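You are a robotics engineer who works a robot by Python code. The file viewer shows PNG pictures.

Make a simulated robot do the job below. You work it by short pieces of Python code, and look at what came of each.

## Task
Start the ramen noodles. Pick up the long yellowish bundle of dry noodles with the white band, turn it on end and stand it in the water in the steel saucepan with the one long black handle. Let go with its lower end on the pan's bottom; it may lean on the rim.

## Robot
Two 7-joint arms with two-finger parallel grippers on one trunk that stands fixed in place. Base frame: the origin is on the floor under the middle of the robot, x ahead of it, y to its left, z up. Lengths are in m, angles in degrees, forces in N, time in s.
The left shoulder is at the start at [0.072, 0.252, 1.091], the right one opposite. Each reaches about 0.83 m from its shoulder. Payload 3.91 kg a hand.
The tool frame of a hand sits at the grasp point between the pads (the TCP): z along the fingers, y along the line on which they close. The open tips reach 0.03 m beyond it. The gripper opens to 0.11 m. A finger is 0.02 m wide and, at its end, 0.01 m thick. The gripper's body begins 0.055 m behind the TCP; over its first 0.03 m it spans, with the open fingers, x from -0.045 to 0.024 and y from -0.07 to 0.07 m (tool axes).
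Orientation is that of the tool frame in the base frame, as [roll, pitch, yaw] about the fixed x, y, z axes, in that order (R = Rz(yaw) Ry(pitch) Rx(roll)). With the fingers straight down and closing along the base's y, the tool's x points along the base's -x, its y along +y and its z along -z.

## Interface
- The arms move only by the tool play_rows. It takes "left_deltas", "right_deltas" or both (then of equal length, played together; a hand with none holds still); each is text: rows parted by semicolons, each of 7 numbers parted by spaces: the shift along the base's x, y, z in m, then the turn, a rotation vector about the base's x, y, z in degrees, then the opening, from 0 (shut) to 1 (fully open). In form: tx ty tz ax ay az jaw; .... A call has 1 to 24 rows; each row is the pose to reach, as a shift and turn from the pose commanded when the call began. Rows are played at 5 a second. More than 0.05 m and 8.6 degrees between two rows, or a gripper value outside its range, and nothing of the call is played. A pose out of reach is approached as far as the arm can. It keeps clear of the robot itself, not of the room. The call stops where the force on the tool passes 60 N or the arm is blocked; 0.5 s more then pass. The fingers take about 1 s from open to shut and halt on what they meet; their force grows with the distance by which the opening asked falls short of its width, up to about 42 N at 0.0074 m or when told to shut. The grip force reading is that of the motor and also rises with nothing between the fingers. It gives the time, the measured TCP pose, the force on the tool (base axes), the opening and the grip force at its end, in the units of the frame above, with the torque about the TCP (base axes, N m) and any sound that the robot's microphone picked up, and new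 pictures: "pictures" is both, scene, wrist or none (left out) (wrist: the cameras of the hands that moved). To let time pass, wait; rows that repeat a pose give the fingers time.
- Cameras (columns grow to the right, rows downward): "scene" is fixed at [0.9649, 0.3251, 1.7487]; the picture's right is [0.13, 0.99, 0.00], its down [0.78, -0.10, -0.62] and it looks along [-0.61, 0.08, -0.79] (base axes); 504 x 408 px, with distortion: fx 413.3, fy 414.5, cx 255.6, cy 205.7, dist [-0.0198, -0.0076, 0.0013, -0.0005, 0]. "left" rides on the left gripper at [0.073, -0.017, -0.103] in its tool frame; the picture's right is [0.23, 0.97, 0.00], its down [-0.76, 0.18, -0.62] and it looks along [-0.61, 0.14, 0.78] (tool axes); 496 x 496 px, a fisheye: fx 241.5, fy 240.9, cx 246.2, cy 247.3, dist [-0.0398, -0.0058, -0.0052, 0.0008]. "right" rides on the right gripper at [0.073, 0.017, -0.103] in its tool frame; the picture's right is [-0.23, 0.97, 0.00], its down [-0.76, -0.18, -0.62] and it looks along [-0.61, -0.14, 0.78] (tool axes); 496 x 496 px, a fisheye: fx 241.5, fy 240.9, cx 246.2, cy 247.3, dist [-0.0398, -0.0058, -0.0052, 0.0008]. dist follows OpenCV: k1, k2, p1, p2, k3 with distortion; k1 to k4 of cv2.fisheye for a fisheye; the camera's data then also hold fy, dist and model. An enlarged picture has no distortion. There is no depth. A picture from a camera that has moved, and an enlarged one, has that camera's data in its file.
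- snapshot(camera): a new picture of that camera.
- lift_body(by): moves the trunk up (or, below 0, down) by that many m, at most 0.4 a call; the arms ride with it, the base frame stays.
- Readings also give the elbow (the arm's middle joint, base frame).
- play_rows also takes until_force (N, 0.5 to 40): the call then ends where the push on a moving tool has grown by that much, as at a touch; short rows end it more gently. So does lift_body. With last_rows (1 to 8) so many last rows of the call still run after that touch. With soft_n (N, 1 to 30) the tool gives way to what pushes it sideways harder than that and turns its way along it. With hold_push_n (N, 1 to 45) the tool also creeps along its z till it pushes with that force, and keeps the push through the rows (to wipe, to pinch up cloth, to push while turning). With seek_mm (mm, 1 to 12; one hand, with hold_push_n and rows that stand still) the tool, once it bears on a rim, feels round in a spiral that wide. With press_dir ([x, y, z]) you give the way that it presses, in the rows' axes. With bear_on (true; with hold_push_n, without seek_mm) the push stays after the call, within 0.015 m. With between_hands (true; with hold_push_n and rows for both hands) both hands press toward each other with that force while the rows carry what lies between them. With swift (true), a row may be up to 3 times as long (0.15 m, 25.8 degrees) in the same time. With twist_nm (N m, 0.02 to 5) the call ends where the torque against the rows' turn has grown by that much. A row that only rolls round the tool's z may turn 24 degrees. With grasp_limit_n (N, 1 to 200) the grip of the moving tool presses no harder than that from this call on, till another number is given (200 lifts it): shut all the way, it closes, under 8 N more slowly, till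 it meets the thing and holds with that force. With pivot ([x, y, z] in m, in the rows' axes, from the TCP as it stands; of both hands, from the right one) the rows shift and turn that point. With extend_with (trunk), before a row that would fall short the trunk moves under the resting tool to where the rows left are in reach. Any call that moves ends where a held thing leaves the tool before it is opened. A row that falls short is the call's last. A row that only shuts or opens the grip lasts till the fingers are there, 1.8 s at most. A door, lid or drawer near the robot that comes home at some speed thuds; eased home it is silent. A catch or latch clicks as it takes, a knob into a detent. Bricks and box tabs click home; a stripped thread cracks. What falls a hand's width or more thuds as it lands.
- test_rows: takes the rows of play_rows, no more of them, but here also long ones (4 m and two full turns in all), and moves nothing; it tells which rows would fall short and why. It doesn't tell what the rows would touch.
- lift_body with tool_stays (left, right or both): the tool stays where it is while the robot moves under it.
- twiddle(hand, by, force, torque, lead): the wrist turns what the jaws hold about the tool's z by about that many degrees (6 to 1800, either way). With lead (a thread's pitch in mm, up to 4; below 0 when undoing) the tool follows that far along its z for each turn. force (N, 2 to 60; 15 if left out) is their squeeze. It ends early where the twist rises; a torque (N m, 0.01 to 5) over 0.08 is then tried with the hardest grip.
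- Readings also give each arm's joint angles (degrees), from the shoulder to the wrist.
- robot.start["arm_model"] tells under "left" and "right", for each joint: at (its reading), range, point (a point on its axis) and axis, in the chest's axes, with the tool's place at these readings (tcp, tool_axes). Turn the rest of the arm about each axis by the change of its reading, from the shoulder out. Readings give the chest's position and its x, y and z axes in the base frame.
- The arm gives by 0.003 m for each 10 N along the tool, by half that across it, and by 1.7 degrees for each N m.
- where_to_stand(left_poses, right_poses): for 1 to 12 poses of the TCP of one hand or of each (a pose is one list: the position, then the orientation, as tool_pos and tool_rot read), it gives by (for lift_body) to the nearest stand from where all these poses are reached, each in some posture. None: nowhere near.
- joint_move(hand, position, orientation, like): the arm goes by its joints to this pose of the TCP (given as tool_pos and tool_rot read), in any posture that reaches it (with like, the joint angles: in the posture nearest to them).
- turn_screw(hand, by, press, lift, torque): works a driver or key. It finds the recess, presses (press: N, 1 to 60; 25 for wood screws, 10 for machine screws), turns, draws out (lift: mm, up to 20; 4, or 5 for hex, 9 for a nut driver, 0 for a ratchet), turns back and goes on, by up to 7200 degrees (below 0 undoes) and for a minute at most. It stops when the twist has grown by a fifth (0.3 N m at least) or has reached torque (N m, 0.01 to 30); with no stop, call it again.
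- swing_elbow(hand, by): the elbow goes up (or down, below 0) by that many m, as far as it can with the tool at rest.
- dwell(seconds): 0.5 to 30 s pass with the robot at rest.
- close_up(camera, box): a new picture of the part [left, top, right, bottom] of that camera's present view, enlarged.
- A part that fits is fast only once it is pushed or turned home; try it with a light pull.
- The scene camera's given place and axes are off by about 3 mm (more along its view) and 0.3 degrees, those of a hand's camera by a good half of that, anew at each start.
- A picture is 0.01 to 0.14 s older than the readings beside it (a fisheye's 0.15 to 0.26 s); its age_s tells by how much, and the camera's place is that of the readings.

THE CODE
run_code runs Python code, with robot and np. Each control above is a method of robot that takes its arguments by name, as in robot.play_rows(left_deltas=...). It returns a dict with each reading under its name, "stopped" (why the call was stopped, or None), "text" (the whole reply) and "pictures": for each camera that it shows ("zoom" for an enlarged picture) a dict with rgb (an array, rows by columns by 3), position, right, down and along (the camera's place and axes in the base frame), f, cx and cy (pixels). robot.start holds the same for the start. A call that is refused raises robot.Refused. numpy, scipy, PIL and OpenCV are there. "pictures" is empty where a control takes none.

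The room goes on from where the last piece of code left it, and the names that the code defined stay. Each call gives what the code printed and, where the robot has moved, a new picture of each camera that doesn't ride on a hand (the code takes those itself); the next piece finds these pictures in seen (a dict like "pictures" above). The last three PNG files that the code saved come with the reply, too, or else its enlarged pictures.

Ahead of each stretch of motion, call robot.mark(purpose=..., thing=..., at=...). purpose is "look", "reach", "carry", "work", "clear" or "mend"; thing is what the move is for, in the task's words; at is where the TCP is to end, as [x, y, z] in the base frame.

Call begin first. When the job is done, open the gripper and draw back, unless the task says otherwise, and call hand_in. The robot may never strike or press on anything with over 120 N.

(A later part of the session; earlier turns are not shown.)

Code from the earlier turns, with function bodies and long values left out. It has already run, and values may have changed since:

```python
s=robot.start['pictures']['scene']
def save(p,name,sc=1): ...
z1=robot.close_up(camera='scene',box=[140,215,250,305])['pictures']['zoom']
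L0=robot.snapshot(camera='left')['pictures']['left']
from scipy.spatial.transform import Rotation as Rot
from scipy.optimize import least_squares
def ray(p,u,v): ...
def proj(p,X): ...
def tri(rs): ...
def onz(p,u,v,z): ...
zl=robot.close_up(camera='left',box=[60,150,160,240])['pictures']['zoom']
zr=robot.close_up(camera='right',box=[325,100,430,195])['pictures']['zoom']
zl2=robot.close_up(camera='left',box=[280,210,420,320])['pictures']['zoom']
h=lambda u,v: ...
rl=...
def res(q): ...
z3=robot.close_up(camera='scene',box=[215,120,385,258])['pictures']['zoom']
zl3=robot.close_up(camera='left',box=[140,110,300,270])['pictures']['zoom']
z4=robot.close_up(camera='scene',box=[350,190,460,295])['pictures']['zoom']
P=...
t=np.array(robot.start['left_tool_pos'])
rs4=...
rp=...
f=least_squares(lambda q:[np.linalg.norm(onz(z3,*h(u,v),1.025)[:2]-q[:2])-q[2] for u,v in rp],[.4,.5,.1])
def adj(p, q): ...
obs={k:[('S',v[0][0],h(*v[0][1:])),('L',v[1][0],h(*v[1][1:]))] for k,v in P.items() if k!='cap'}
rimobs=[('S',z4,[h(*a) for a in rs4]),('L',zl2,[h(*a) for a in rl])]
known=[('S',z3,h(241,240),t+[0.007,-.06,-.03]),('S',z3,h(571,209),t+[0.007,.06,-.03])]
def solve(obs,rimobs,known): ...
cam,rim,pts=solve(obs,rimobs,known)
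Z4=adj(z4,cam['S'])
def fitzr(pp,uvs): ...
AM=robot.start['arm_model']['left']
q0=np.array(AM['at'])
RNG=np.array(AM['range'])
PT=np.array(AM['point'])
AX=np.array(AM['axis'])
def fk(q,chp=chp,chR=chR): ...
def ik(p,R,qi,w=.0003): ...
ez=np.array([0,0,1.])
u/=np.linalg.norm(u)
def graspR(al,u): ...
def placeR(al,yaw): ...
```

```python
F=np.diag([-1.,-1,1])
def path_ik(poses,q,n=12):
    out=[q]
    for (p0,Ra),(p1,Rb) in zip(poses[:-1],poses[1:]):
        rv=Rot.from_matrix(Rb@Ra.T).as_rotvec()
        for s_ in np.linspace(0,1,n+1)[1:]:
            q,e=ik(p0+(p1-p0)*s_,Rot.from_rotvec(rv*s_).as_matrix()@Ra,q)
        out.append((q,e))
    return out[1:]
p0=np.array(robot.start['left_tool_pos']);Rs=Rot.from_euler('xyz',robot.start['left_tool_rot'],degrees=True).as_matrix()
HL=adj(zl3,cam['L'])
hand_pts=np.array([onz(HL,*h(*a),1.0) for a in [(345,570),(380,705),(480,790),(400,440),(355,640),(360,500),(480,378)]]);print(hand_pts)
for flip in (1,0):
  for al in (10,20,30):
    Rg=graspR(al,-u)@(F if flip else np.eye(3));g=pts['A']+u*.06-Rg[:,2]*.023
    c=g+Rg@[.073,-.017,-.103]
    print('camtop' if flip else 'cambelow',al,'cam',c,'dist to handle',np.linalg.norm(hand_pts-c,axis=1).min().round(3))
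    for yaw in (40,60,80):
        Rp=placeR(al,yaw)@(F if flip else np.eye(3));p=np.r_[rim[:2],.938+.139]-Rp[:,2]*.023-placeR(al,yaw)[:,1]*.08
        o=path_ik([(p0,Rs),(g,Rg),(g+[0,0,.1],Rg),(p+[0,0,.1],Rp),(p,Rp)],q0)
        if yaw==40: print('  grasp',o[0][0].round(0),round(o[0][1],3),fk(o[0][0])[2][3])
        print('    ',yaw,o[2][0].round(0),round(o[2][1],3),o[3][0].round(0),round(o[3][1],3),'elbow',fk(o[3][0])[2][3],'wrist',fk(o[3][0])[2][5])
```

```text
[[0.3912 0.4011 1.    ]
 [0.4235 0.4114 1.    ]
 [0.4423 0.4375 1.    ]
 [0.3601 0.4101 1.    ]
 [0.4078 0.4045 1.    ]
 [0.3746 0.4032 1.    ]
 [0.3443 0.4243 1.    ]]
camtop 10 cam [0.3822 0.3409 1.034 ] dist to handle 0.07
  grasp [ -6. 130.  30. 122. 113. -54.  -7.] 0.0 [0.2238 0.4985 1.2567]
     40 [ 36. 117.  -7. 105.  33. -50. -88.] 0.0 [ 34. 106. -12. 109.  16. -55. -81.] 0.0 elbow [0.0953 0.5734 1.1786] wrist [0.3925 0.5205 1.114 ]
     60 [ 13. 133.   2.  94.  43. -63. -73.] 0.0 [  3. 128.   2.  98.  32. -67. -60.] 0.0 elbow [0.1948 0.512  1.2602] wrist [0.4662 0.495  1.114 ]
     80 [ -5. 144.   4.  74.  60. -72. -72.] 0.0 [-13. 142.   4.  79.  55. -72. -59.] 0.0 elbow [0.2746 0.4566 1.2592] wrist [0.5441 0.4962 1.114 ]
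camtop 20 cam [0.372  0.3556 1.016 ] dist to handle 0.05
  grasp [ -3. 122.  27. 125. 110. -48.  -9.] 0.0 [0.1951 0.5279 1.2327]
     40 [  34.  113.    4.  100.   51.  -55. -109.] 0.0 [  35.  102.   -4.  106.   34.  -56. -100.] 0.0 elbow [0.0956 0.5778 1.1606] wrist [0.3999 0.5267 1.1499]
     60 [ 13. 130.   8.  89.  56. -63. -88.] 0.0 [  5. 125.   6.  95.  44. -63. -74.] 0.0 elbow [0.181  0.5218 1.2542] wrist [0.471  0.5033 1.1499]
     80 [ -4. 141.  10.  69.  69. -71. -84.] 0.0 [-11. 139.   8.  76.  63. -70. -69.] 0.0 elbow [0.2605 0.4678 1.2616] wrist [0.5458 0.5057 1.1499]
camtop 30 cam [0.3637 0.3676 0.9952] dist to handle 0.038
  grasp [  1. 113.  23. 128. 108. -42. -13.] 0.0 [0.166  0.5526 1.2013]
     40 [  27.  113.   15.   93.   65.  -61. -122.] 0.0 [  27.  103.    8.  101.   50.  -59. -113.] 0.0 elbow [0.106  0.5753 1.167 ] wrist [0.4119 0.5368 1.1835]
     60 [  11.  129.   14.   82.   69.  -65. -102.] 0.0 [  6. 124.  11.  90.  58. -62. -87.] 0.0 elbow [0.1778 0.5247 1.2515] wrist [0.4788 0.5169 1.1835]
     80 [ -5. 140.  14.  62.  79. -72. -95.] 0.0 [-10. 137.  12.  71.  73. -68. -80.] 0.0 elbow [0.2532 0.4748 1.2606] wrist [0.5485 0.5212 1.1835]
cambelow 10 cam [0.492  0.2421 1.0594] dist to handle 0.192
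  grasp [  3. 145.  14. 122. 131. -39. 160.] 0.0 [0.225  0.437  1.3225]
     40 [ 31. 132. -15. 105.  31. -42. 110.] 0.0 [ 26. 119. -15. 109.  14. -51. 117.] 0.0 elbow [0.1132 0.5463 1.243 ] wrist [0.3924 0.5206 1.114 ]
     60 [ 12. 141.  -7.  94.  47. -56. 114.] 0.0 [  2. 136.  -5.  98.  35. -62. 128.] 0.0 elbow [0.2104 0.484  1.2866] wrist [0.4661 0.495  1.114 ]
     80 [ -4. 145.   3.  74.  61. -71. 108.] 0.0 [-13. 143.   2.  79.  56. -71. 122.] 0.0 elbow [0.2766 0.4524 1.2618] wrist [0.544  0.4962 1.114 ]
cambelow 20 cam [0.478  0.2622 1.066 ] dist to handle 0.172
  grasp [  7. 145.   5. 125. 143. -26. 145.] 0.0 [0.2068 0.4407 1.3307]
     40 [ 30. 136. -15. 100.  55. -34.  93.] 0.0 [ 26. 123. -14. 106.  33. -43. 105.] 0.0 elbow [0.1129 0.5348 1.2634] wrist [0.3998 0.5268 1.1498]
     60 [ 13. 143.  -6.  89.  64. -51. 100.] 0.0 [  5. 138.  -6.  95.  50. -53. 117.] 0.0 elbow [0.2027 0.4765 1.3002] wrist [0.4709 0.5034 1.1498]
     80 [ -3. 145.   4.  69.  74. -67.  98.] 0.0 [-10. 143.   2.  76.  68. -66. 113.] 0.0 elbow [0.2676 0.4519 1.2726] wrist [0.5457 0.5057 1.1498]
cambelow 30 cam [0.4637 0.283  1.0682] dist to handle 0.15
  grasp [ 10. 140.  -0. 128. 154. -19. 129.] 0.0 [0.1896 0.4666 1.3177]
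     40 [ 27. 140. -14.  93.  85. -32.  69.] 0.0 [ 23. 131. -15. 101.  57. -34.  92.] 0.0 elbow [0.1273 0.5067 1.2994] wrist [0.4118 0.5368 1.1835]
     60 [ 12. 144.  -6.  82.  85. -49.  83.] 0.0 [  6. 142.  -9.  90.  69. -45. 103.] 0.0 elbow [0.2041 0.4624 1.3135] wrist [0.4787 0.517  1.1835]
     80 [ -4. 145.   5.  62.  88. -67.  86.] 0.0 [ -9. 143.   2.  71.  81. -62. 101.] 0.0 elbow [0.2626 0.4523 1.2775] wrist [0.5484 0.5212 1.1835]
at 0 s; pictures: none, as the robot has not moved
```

```python
def pose(r): return np.array(r['left_tool_pos']),Rot.from_euler('xyz',r['left_tool_rot'],degrees=True).as_matrix()
cmd=[p0.copy(),Rs.copy()]
def rows(ps,base=None):
    b=base or cmd
    return '; '.join(' '.join(f'{x:.5f}' for x in [*(p-b[0]),*Rot.from_matrix(R@b[1].T).as_rotvec(degrees=True),j]) for p,R,j in ps)
def steps(ps,base=None):
    b=base or cmd;a=[(b[0],b[1],0)]+list(ps)
    return max(np.linalg.norm(y[0]-x[0]) for x,y in zip(a,a[1:])),max(np.degrees(Rot.from_matrix(y[1]@x[1].T).magnitude()) for x,y in zip(a,a[1:]))
def play(ps,**k):
    r=robot.play_rows(left_deltas=rows(ps),**k)
    if r['stopped']: cmd[:]=pose(r)
    else: cmd[:]=[ps[-1][0].copy(),ps[-1][1].copy()]
    print('\n'.join(l for l in r['text'].split('\n') if not l.startswith('right')));return r
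def slerp(Ra,Rb,s_): return Rot.from_rotvec(Rot.from_matrix(Rb@Ra.T).as_rotvec()*s_).as_matrix()@Ra
sm=lambda x:(lambda y:y*y*(3-2*y))(np.clip(x,0,1))
def bez(c,t):
    c=[np.array(a,float) for a in c]
    while len(c)>1:c=[a+(b-a)*t for a,b in zip(c,c[1:])]
    return c[0]
AL=20
Rg=graspR(AL,-u)@F
g=pts['A']+u*.062-Rg[:,2]*.023
pre=g+[0,0,.06]
ps=[]
for t_ in np.linspace(0,1,13)[1:]:
    e=sm(t_);ps.append((bez([p0,np.r_[pre[:2]+(p0-pre)[:2]*.1,1.125],pre],e),slerp(Rs,Rg,e),1-.42*e))
print(g,steps(ps));print(robot.test_rows(left_deltas=rows(ps+[(g,Rg,.58)]))['text'])
for p,R,j in ps:
    c=p+R@[.073,-.017,-.103];tips=[p+R@[0,sg*(j*.055+.01),.03] for sg in(-1,1)]
    print(p,[np.linalg.norm(hand_pts-x,axis=1).min().round(3) for x in [c]+tips])
z5=robot.close_up(camera='scene',box=[0,90,130,220])['pictures']['zoom'];save(z5,'a.png',2)
```

```text
[0.4462 0.2783 0.9442] (np.float64(0.03413226302877339), np.float64(7.24905152629921))
every row is in reach
[0.341  0.4546 1.1404] [np.float64(0.255), np.float64(0.114), np.float64(0.145)]
[0.3513 0.4374 1.1381] [np.float64(0.249), np.float64(0.115), np.float64(0.132)]
[0.3657 0.4132 1.1335] [np.float64(0.24), np.float64(0.118), np.float64(0.118)]
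[0.3822 0.3856 1.1257] [np.float64(0.229), np.float64(0.124), np.float64(0.101)]
[0.3987 0.358  1.1142] [np.float64(0.215), np.float64(0.131), np.float64(0.082)]
[0.4135 0.3331 1.0988] [np.float64(0.197), np.float64(0.139), np.float64(0.078)]
[0.4257 0.3127 1.0803] [np.float64(0.176), np.float64(0.145), np.float64(0.086)]
[0.4347 0.2976 1.0598] [np.float64(0.152), np.float64(0.15), np.float64(0.101)]
[0.4407 0.2876 1.0394] [np.float64(0.129), np.float64(0.154), np.float64(0.114)]
[0.4441 0.2818 1.0215] [np.float64(0.109), np.float64(0.156), np.float64(0.126)]
[0.4457 0.2791 1.0089] [np.float64(0.096), np.float64(0.158), np.float64(0.133)]
[0.4462 0.2783 1.0042] [np.float64(0.091), np.float64(0.159), np.float64(0.136)]
at 0 s; pictures: scene, a.png
```

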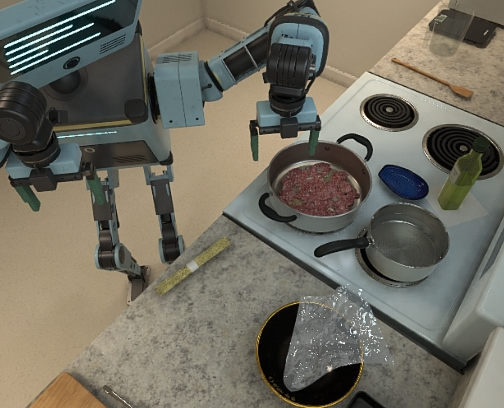

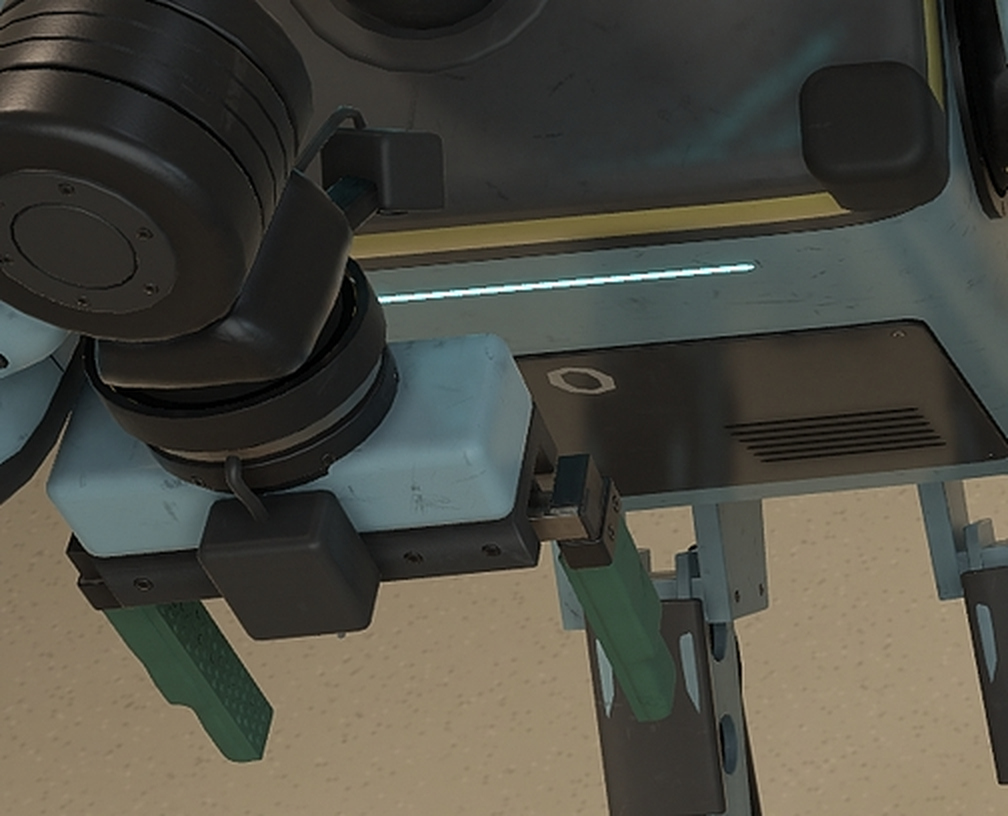

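```python
robot.mark(purpose='reach',thing='bundle of dry noodles',at=g.round(4).tolist())
r=play(ps,pictures='wrist')
L1=robot.snapshot(camera='left')['pictures']['left']
print(proj(L1,[pts['A'],pts['C'],pts['B']]))
save(L1,'a.png',2)
uv=proj(L1,[pts['A'],pts['B']]);c=uv.mean(0);w=np.abs(uv[0]-uv[1]).max()/2+25
zl4=robot.close_up(camera='left',box=[int(c[0]-w),int(c[1]-w),int(c[0]+w),int(c[1]+w)])['pictures']['zoom'];save(zl4,'b.png',2)
```

```text
clock: 2.8
left_tool_pos: [0.4474, 0.2803, 1.0046]
left_tool_rot: [179.9, 20.0, 124.7]
left_contact_force: [-0.1, 0.3, -0.4]
left_torque: [-0.01, -0.01, 0.0]
left_width: 0.0639
left_grasp_force: 0.1
left_joint angles: [3.7, 121.4, 31.3, 122.8, 118.1, -56.3, -11.4]
left_elbow: [0.1814, 0.5246, 1.246]
left joints allow a turn about the tool's z of: [160.0, -210.0]
trunk travel left (down, up): [-0.355, 0.159]
chest position: [0.0542, 0.0, 1.1008]
chest axes: [[0.8626, 0.0, -0.506], [0.0, 1.0, -0.0001], [0.506, 0.0001, 0.8626]]
[[271.0041  85.6999]
 [238.3789 192.6463]
 [223.4894 245.8448]]
at 3 s; pictures: scene, a.png, b.png
```

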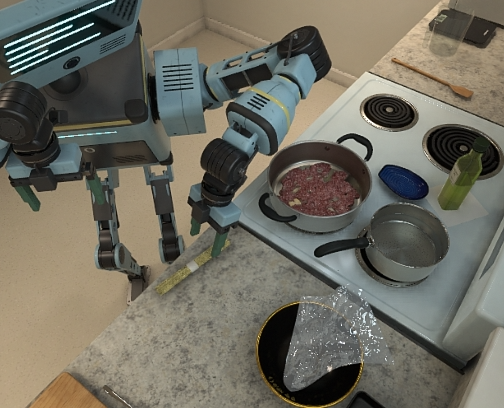

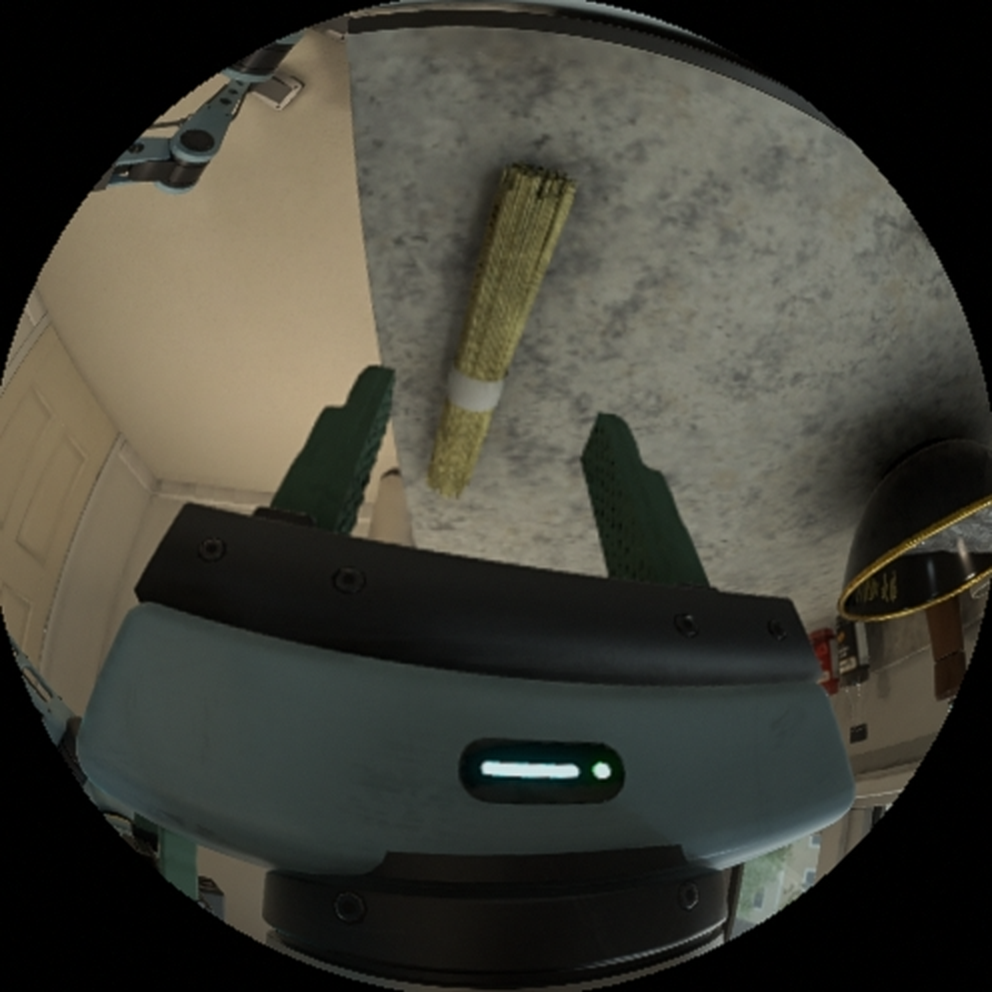

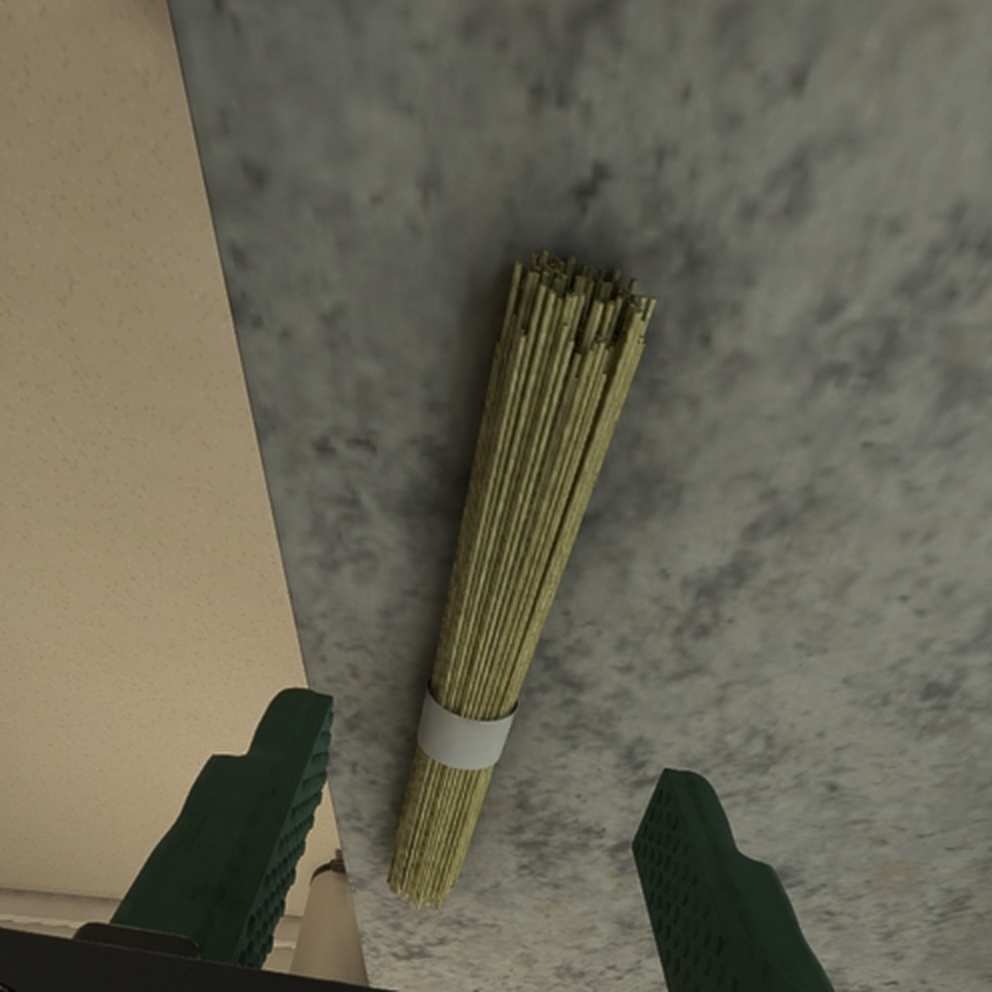

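```python
obs['A'].append(('L',zl4,h(582,286)));obs['C'].append(('L',zl4,h(467,719)));obs['B'].append(('L',zl4,h(422,887)))
obs['corner'].append(('L',L1,h(348,35)))
cam,rim,pts=solve(obs,rimobs,known);print(cam,rim);[print(k,v) for k,v in pts.items()]
print(np.linalg.norm(pts['A']-pts['B']))
Z=adj(zl4,cam['L'])
a,d1=ray(Z,*h(423,711));a,d2=ray(Z,*h(511,727));print('band dia',np.linalg.norm(d1-d2)*np.linalg.norm(pts['C']-a))
a,d1=ray(Z,*h(514,264));a,d2=ray(Z,*h(656,298));print('end dia',np.linalg.norm(d1-d2)*np.linalg.norm(pts['A']-a))
p,R=pose(r)
for k in 'ACB': print(k,R.T@(pts[k]-p))
```

```text
cost 16.459042108651506 1.946602974745755
{'S': array([-0.0099, -0.1038,  0.0034, -0.0027, -0.0004, -0.0038]), 'L': array([ 0.0216,  0.2843,  0.0984, -0.0001,  0.0007, -0.0009]), 'R': array([ 0.0003,  0.0124,  0.0209,  0.0003,  0.0001, -0.0002])} [0.503  0.7186 1.0021 0.0851]
h1 [0.3497 0.4284 0.9967]
h2 [0.4229 0.4825 0.9963]
speck [0.4179 0.45   0.9116]
corner [0.3303 0.3156 0.9111]
rivet1 [0.1996 0.6097 0.9807]
rivet2 [0.2949 0.6812 0.9834]
hole [0.3376 0.5285 0.934 ]
C [0.4772 0.2361 0.9204]
A [0.4166 0.3229 0.9208]
B [0.5305 0.1591 0.9205]
0.19955304800127333
band dia 0.02543536662663292
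end dia 0.024502877542485375
A [ 0.0781 -0.0012  0.0608]
C [-0.0213 -0.0009  0.0974]
B [-0.1094 -0.0009  0.1293]
at 3 s; pictures: none, as the robot has not moved
```

```python
u=pts['B']-pts['A'];u[2]=0;u/=np.linalg.norm(u)
Rg=graspR(AL,-u)@F
g=pts['A']+u*.062-Rg[:,2]*.024;g[2]=.9432
robot.mark(purpose='reach',thing='bundle of dry noodles',at=g.round(4).tolist())
a=cmd[0].copy();Ra=cmd[1].copy()
ps=[(a+(g-a)*sm(t_),slerp(Ra,Rg,sm(t_)),.58-.16*t_) for t_ in np.linspace(0,1,7)[1:]]
r=play(ps)
if np.linalg.norm(r['left_contact_force'])<6 and not r['stopped']:
    r=play([(g,Rg,0)],grasp_limit_n=20)
L2=robot.snapshot(camera='left')['pictures']['left'];save(L2,'a.png',2)
z6=robot.close_up(camera='scene',box=[140,200,260,305])['pictures']['zoom'];save(z6,'b.png',2)
```

```text
clock: 4.4
left_tool_pos: [0.4482, 0.2783, 0.9472]
left_tool_rot: [180.0, 20.1, 124.7]
left_contact_force: [0.1, -1.8, 5.8]
left_torque: [0.04, -0.03, 0.01]
left_width: 0.046
left_grasp_force: 0.1
left_joint angles: [-3.1, 122.0, 27.9, 125.0, 110.4, -47.6, -8.7]
left_elbow: [0.1969, 0.5298, 1.2331]
left joints allow a turn about the tool's z of: [160.0, -210.0]
trunk travel left (down, up): [-0.355, 0.159]
chest position: [0.0537, -0.0005, 1.1009]
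chest axes: [[0.8628, 0.0002, -0.5055], [0.0, 1.0, 0.0004], [0.5055, -0.0003, 0.8628]]
at 4 s; pictures: scene, a.png, b.png
```

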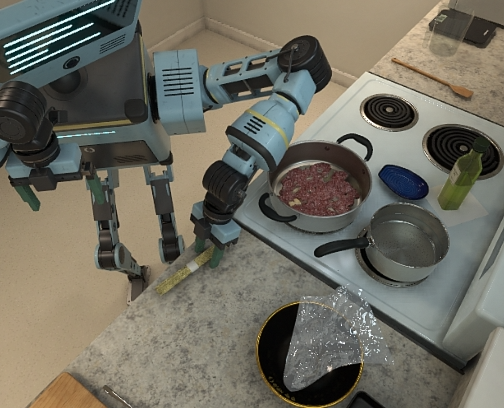

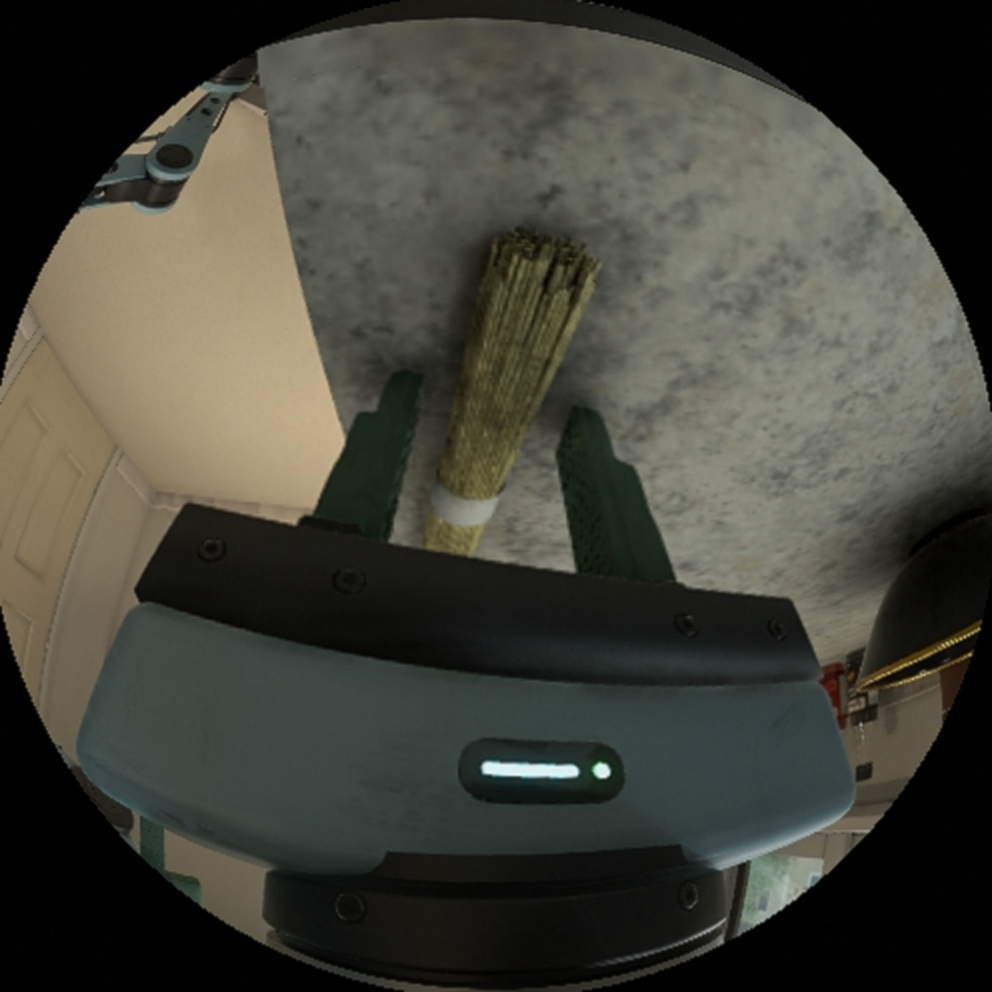

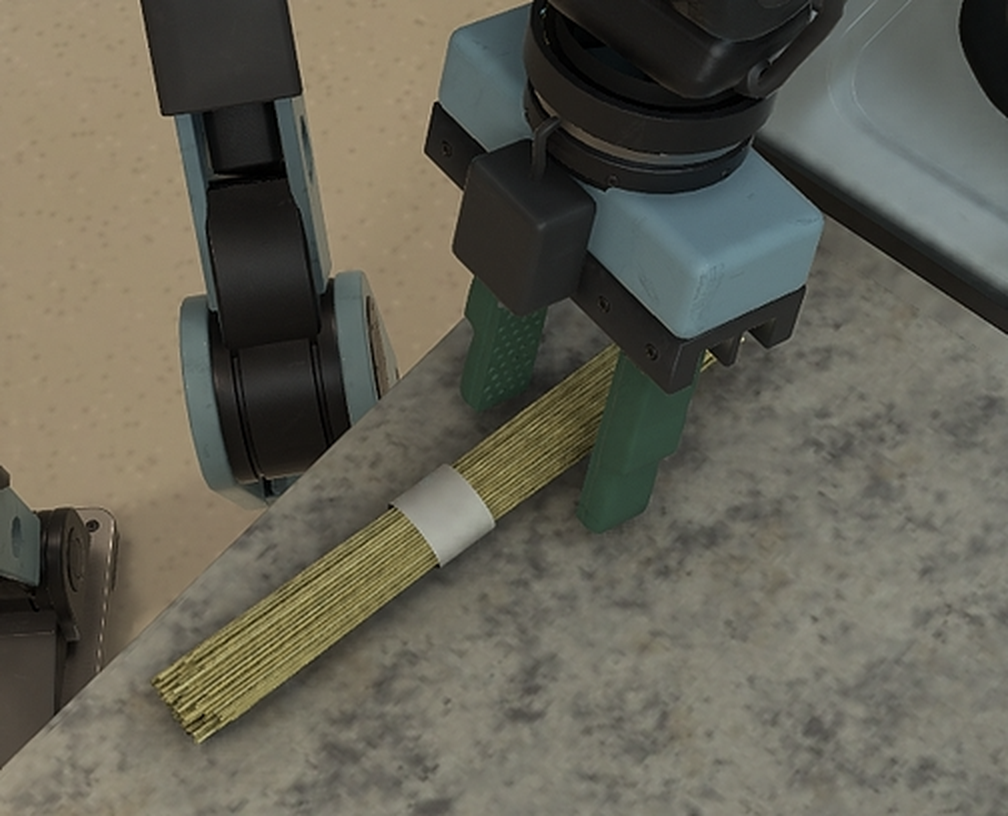

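```python
r_touch=r
g2=g+[0,0,.0035]-Rg[:,1]*.001
robot.mark(purpose='reach',thing='bundle of dry noodles',at=g2.round(4).tolist())
r=play([(g2,Rg,.36),(g2,Rg,0)],grasp_limit_n=20)
r_grasp=r
L3=robot.snapshot(camera='left')['pictures']['left'];save(L3,'a.png',2)
z7=robot.close_up(camera='scene',box=[140,200,260,305])['pictures']['zoom'];save(z7,'b.png',2)
zl5=robot.close_up(camera='left',box=[160,100,350,290])['pictures']['zoom'];save(zl5,'c.png',2)
```

```text
clock: 6.2
left_tool_pos: [0.4466, 0.2765, 0.9485]
left_tool_rot: [-179.9, 20.2, 124.9]
left_contact_force: [-0.2, -0.6, -0.9]
left_torque: [0.01, 0.0, 0.01]
left_width: 0.0246
left_grasp_force: 20.6
left_joint angles: [-2.8, 121.8, 27.9, 125.2, 110.5, -47.8, -8.6]
left_elbow: [0.198, 0.5262, 1.2311]
left joints allow a turn about the tool's z of: [160.0, -210.0]
trunk travel left (down, up): [-0.355, 0.159]
chest position: [0.0542, -0.0001, 1.1007]
chest axes: [[0.8625, 0.0, -0.506], [0.0, 1.0, 0.0], [0.506, 0.0, 0.8625]]
at 6 s; pictures: scene, a.png, b.png, c.png
```

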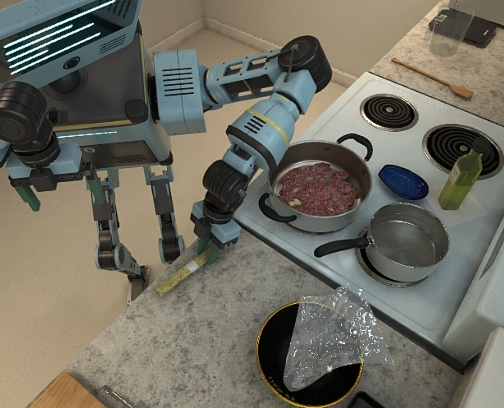

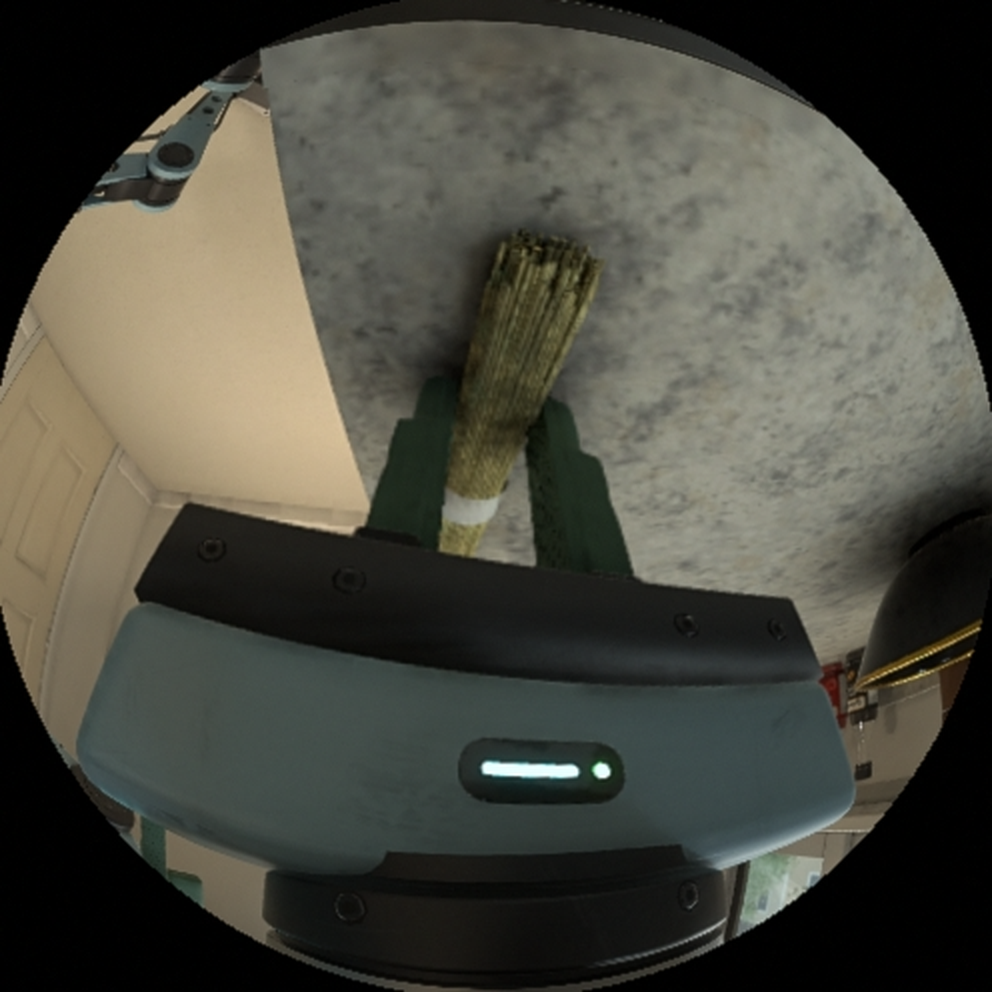

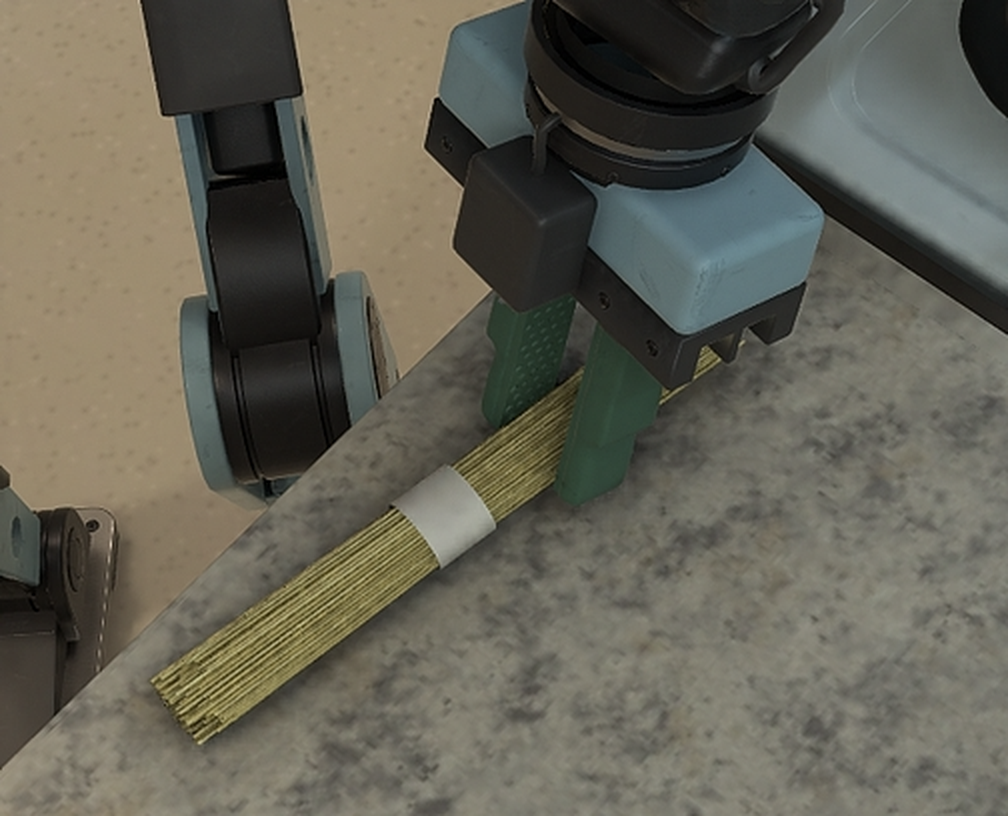

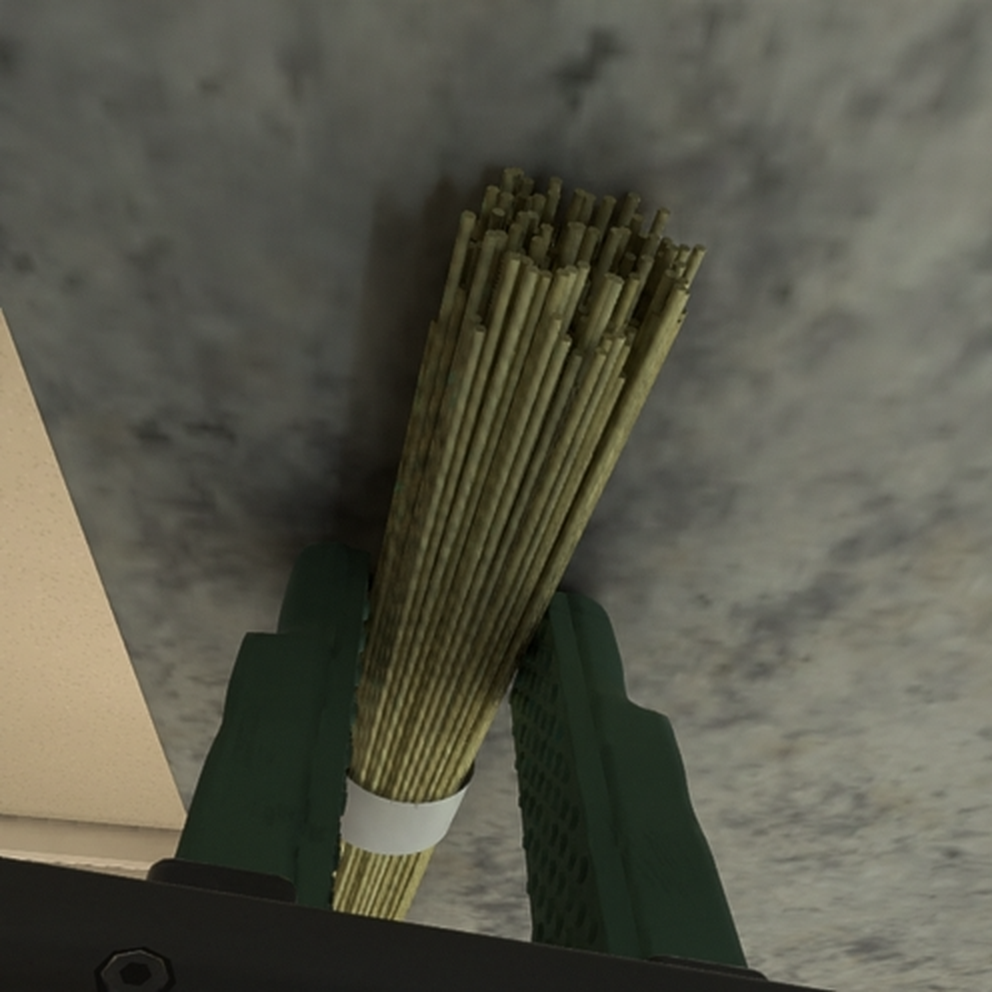

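```python
Z4=adj(z4,cam['S']);Z3=adj(z3,cam['S'])
root=onz(Z4,*h(238,392),.998);hd=root-np.r_[rim[:2],.998];hd/=np.linalg.norm(hd);print('handle az',np.degrees(np.arctan2(hd[1],hd[0])))
o,d=ray(Z3,*h(600,785));nn=np.cross(hd,ez);hend=o+d*((root-o)@nn)/(d@nn);print('handle end',hend)
pg,Rgm=pose(r_grasp)
ca,sa=np.cos(np.radians(AL)),np.sin(np.radians(AL))
up_t=np.array([ca,0,-sa]);grip_t=np.array([0,0,.023]);foot_t=grip_t-up_t*.137;top_t=grip_t+up_t*.063
print('model ends',pg+Rgm@foot_t,pg+Rgm@top_t)
def handR(yaw,lean):
    R=placeR(AL,yaw)@F;n=R[:,1]
    return Rot.from_rotvec(np.cross(ez,n)*np.radians(lean)).as_matrix()@R,n
YAW=40
Rp,n=handR(YAW,9)
hov=np.r_[rim[:2],1.04]+n*.045-Rp@foot_t
fin=np.r_[rim[:2],.943]+n*.059-Rp@foot_t
print(n,hov,fin)
hl=np.array([root+(hend-root)*t_ for t_ in np.linspace(0,1,20)])
potr=np.array([[.325+.124*np.cos(a),.56+.124*np.sin(a),1.015] for a in np.linspace(0,6.28,60)])
panr=np.array([[rim[0]+.085*np.cos(a),rim[1]+.085*np.sin(a),1.005] for a in np.linspace(0,6.28,60)])
bowl=np.array([[.73+.11*np.cos(a),.455+.11*np.sin(a),1.01] for a in np.linspace(0,6.28,60)]+[[.6155,.5456,1.02],[.62,.47,1.02]])
body=np.array([[x,y,z] for x,ys in ((-.045,(-.02,.02)),(-.03,(-.07,0,.07))) for y in ys for z in(-.055,-.09,-.12)]+[[-.05,y,z] for y in(-.04,0,.04) for z in(-.16,-.19,-.23)])
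md=lambda a,b:np.linalg.norm(a[:,None]-b[None],axis=2).min().round(3)
print('final body to handle, pot',md(fin+body@Rp.T,hl),md(fin+body@Rp.T,potr),(fin+body@Rp.T)[:,2].min())
a=cmd[0].copy();Ra=cmd[1].copy()
def ease(t_,k=.25):
    v=1/(1-k)
    return v*t_*t_/(2*k) if t_<k else (1-v*(1-t_)**2/(2*k) if t_>1-k else v*(t_-k/2))
ps=[]
for t_ in np.linspace(0,1,25)[1:]:
    e=ease(t_);ps.append((bez([a,a+[0.005,-0.005,.2],np.r_[(a+(hov-a)*.35)[:2],1.29],hov+[-.02,-.05,.06],hov],e),slerp(Ra,Rp,ease(np.clip((t_-.1)/.87,0,1),.18)),0))
print(steps(ps))
bp=np.array([foot_t+(top_t-foot_t)*t_ for t_ in np.linspace(0,1,10)])
for p,R,j in ps:
    b=p+bp@R.T;c=(p+R@[.073,-.017,-.103])[None]
    print(p,b[0],[float(md(b,x)) for x in(hl,potr,hand_pts,panr,bowl)],float(md(c,hand_pts)))
print(robot.test_rows(left_deltas=rows(ps))['text']);print(robot.test_rows(left_deltas=rows(ps[1::2]+[(fin,Rp,0)]))['text'])
```

```text
handle az -86.6506824097038
handle end [0.5151 0.5111 0.9841]
model ends [0.5294 0.1576 0.9274] [0.4151 0.3217 0.9267]
[ 0.6428 -0.766   0.    ] [0.5299 0.6529 1.1831] [0.5389 0.6421 1.0861]
final body to handle, pot 0.068 0.062 1.0597681843318127
(np.float64(0.03746239794201977), np.float64(7.1382068907422775))
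[0.4466 0.2781 0.9504] [0.5292 0.1591 0.9288] [0.22, 0.155, 0.108, 0.329, 0.238] 0.054
[0.4469 0.2781 0.9614] [0.5296 0.1591 0.9398] [0.217, 0.15, 0.101, 0.326, 0.234] 0.06
[0.4475 0.2788 0.9794] [0.5298 0.1596 0.9572] [0.213, 0.141, 0.091, 0.322, 0.229] 0.071
[0.4486 0.2812 1.0039] [0.5283 0.161  0.9783] [0.207, 0.13, 0.079, 0.315, 0.222] 0.091
[0.4503 0.2867 1.034 ] [0.5251 0.1649 1.0019] [0.201, 0.12, 0.072, 0.307, 0.215] 0.12
[0.4528 0.2967 1.0684] [0.5204 0.1737 1.0264] [0.198, 0.118, 0.081, 0.297, 0.21] 0.156
[0.4562 0.3116 1.1026] [0.515  0.1888 1.0487] [0.199, 0.127, 0.105, 0.288, 0.208] 0.194
[0.46   0.3301 1.1331] [0.5103 0.2093 1.0672] [0.205, 0.144, 0.134, 0.282, 0.208] 0.23
[0.4644 0.3518 1.1596] [0.5063 0.2348 1.082 ] [0.215, 0.165, 0.155, 0.277, 0.206] 0.262
[0.4692 0.3761 1.1821] [0.5031 0.2647 1.0932] [0.222, 0.181, 0.166, 0.275, 0.201] 0.29
[0.4743 0.4026 1.2003] [0.5008 0.2985 1.1007] [0.22, 0.185, 0.164, 0.274, 0.191] 0.312
[0.4798 0.4307 1.2143] [0.4995 0.3354 1.1049] [0.207, 0.177, 0.15, 0.271, 0.177] 0.33
[0.4854 0.4598 1.2242] [0.4991 0.3748 1.1057] [0.183, 0.159, 0.135, 0.257, 0.165] 0.345
[0.4913 0.4894 1.23  ] [0.4998 0.4158 1.1036] [0.154, 0.136, 0.12, 0.232, 0.155] 0.356
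[0.4972 0.5188 1.232 ] [0.5015 0.4578 1.0989] [0.127, 0.116, 0.117, 0.199, 0.143] 0.363
[0.5031 0.5474 1.2304] [0.5042 0.4998 1.0918] [0.109, 0.101, 0.127, 0.16, 0.14] 0.367
[0.509  0.5744 1.2255] [0.5078 0.541  1.0829] [0.095, 0.09, 0.148, 0.121, 0.125] 0.368
[0.5147 0.5992 1.2179] [0.5124 0.5804 1.0726] [0.08, 0.086, 0.175, 0.086, 0.121] 0.365
[0.5197 0.6194 1.2088] [0.5173 0.6155 1.0624] [0.067, 0.09, 0.203, 0.061, 0.128] 0.36
[0.5236 0.6337 1.2002] [0.5222 0.6441 1.0541] [0.059, 0.099, 0.228, 0.05, 0.14] 0.352
[0.5265 0.6431 1.1929] [0.5266 0.6644 1.048 ] [0.062, 0.109, 0.247, 0.05, 0.151] 0.345
[0.5284 0.6489 1.1875] [0.5298 0.677  1.0438] [0.067, 0.116, 0.259, 0.053, 0.159] 0.339
[0.5296 0.6519 1.1842] [0.5315 0.683  1.0411] [0.07, 0.119, 0.264, 0.053, 0.162] 0.337
[0.5299 0.6529 1.1831] [0.5319 0.6841 1.04  ] [0.07, 0.12, 0.265, 0.053, 0.163] 0.336
every row is in reach
every row is in reach
at 6 s; pictures: scene
```

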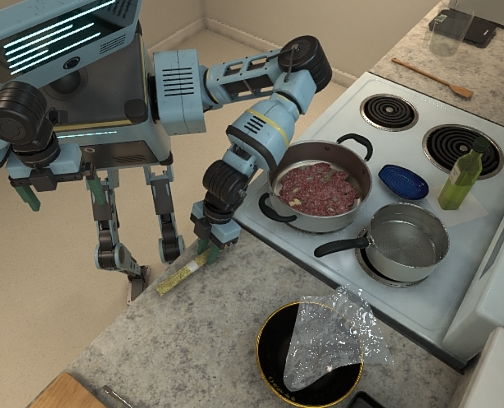

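```python
robot.mark(purpose='carry',thing='bundle of dry noodles',at=fin.round(4).tolist())
r=play(ps);r_hov=r
L4=robot.snapshot(camera='left')['pictures']['left'];save(L4,'a.png',2)
z8=robot.close_up(camera='scene',box=[330,150,490,295])['pictures']['zoom'];save(z8,'b.png',2)
zl6=robot.close_up(camera='left',box=[80,130,280,330])['pictures']['zoom'];save(zl6,'c.png',2)
```

```text
clock: 11.3
left_tool_pos: [0.5297, 0.6522, 1.1817]
left_tool_rot: [-155.4, -68.3, 17.2]
left_contact_force: [0.1, -0.1, -0.9]
left_torque: [-0.03, -0.01, -0.02]
left_width: 0.0246
left_grasp_force: 20.0
left_joint angles: [31.2, 105.3, 12.4, 100.3, 45.7, -63.1, -121.9]
left_elbow: [0.0976, 0.5724, 1.1881]
left joints allow a turn about the tool's z of: [90.0, -300.0]
trunk travel left (down, up): [-0.355, 0.159]
chest position: [0.0543, 0.0, 1.1007]
chest axes: [[0.8625, 0.0, -0.5061], [0.0, 1.0, -0.0001], [0.5061, 0.0001, 0.8625]]
at 11 s; pictures: scene, a.png, b.png, c.png
```

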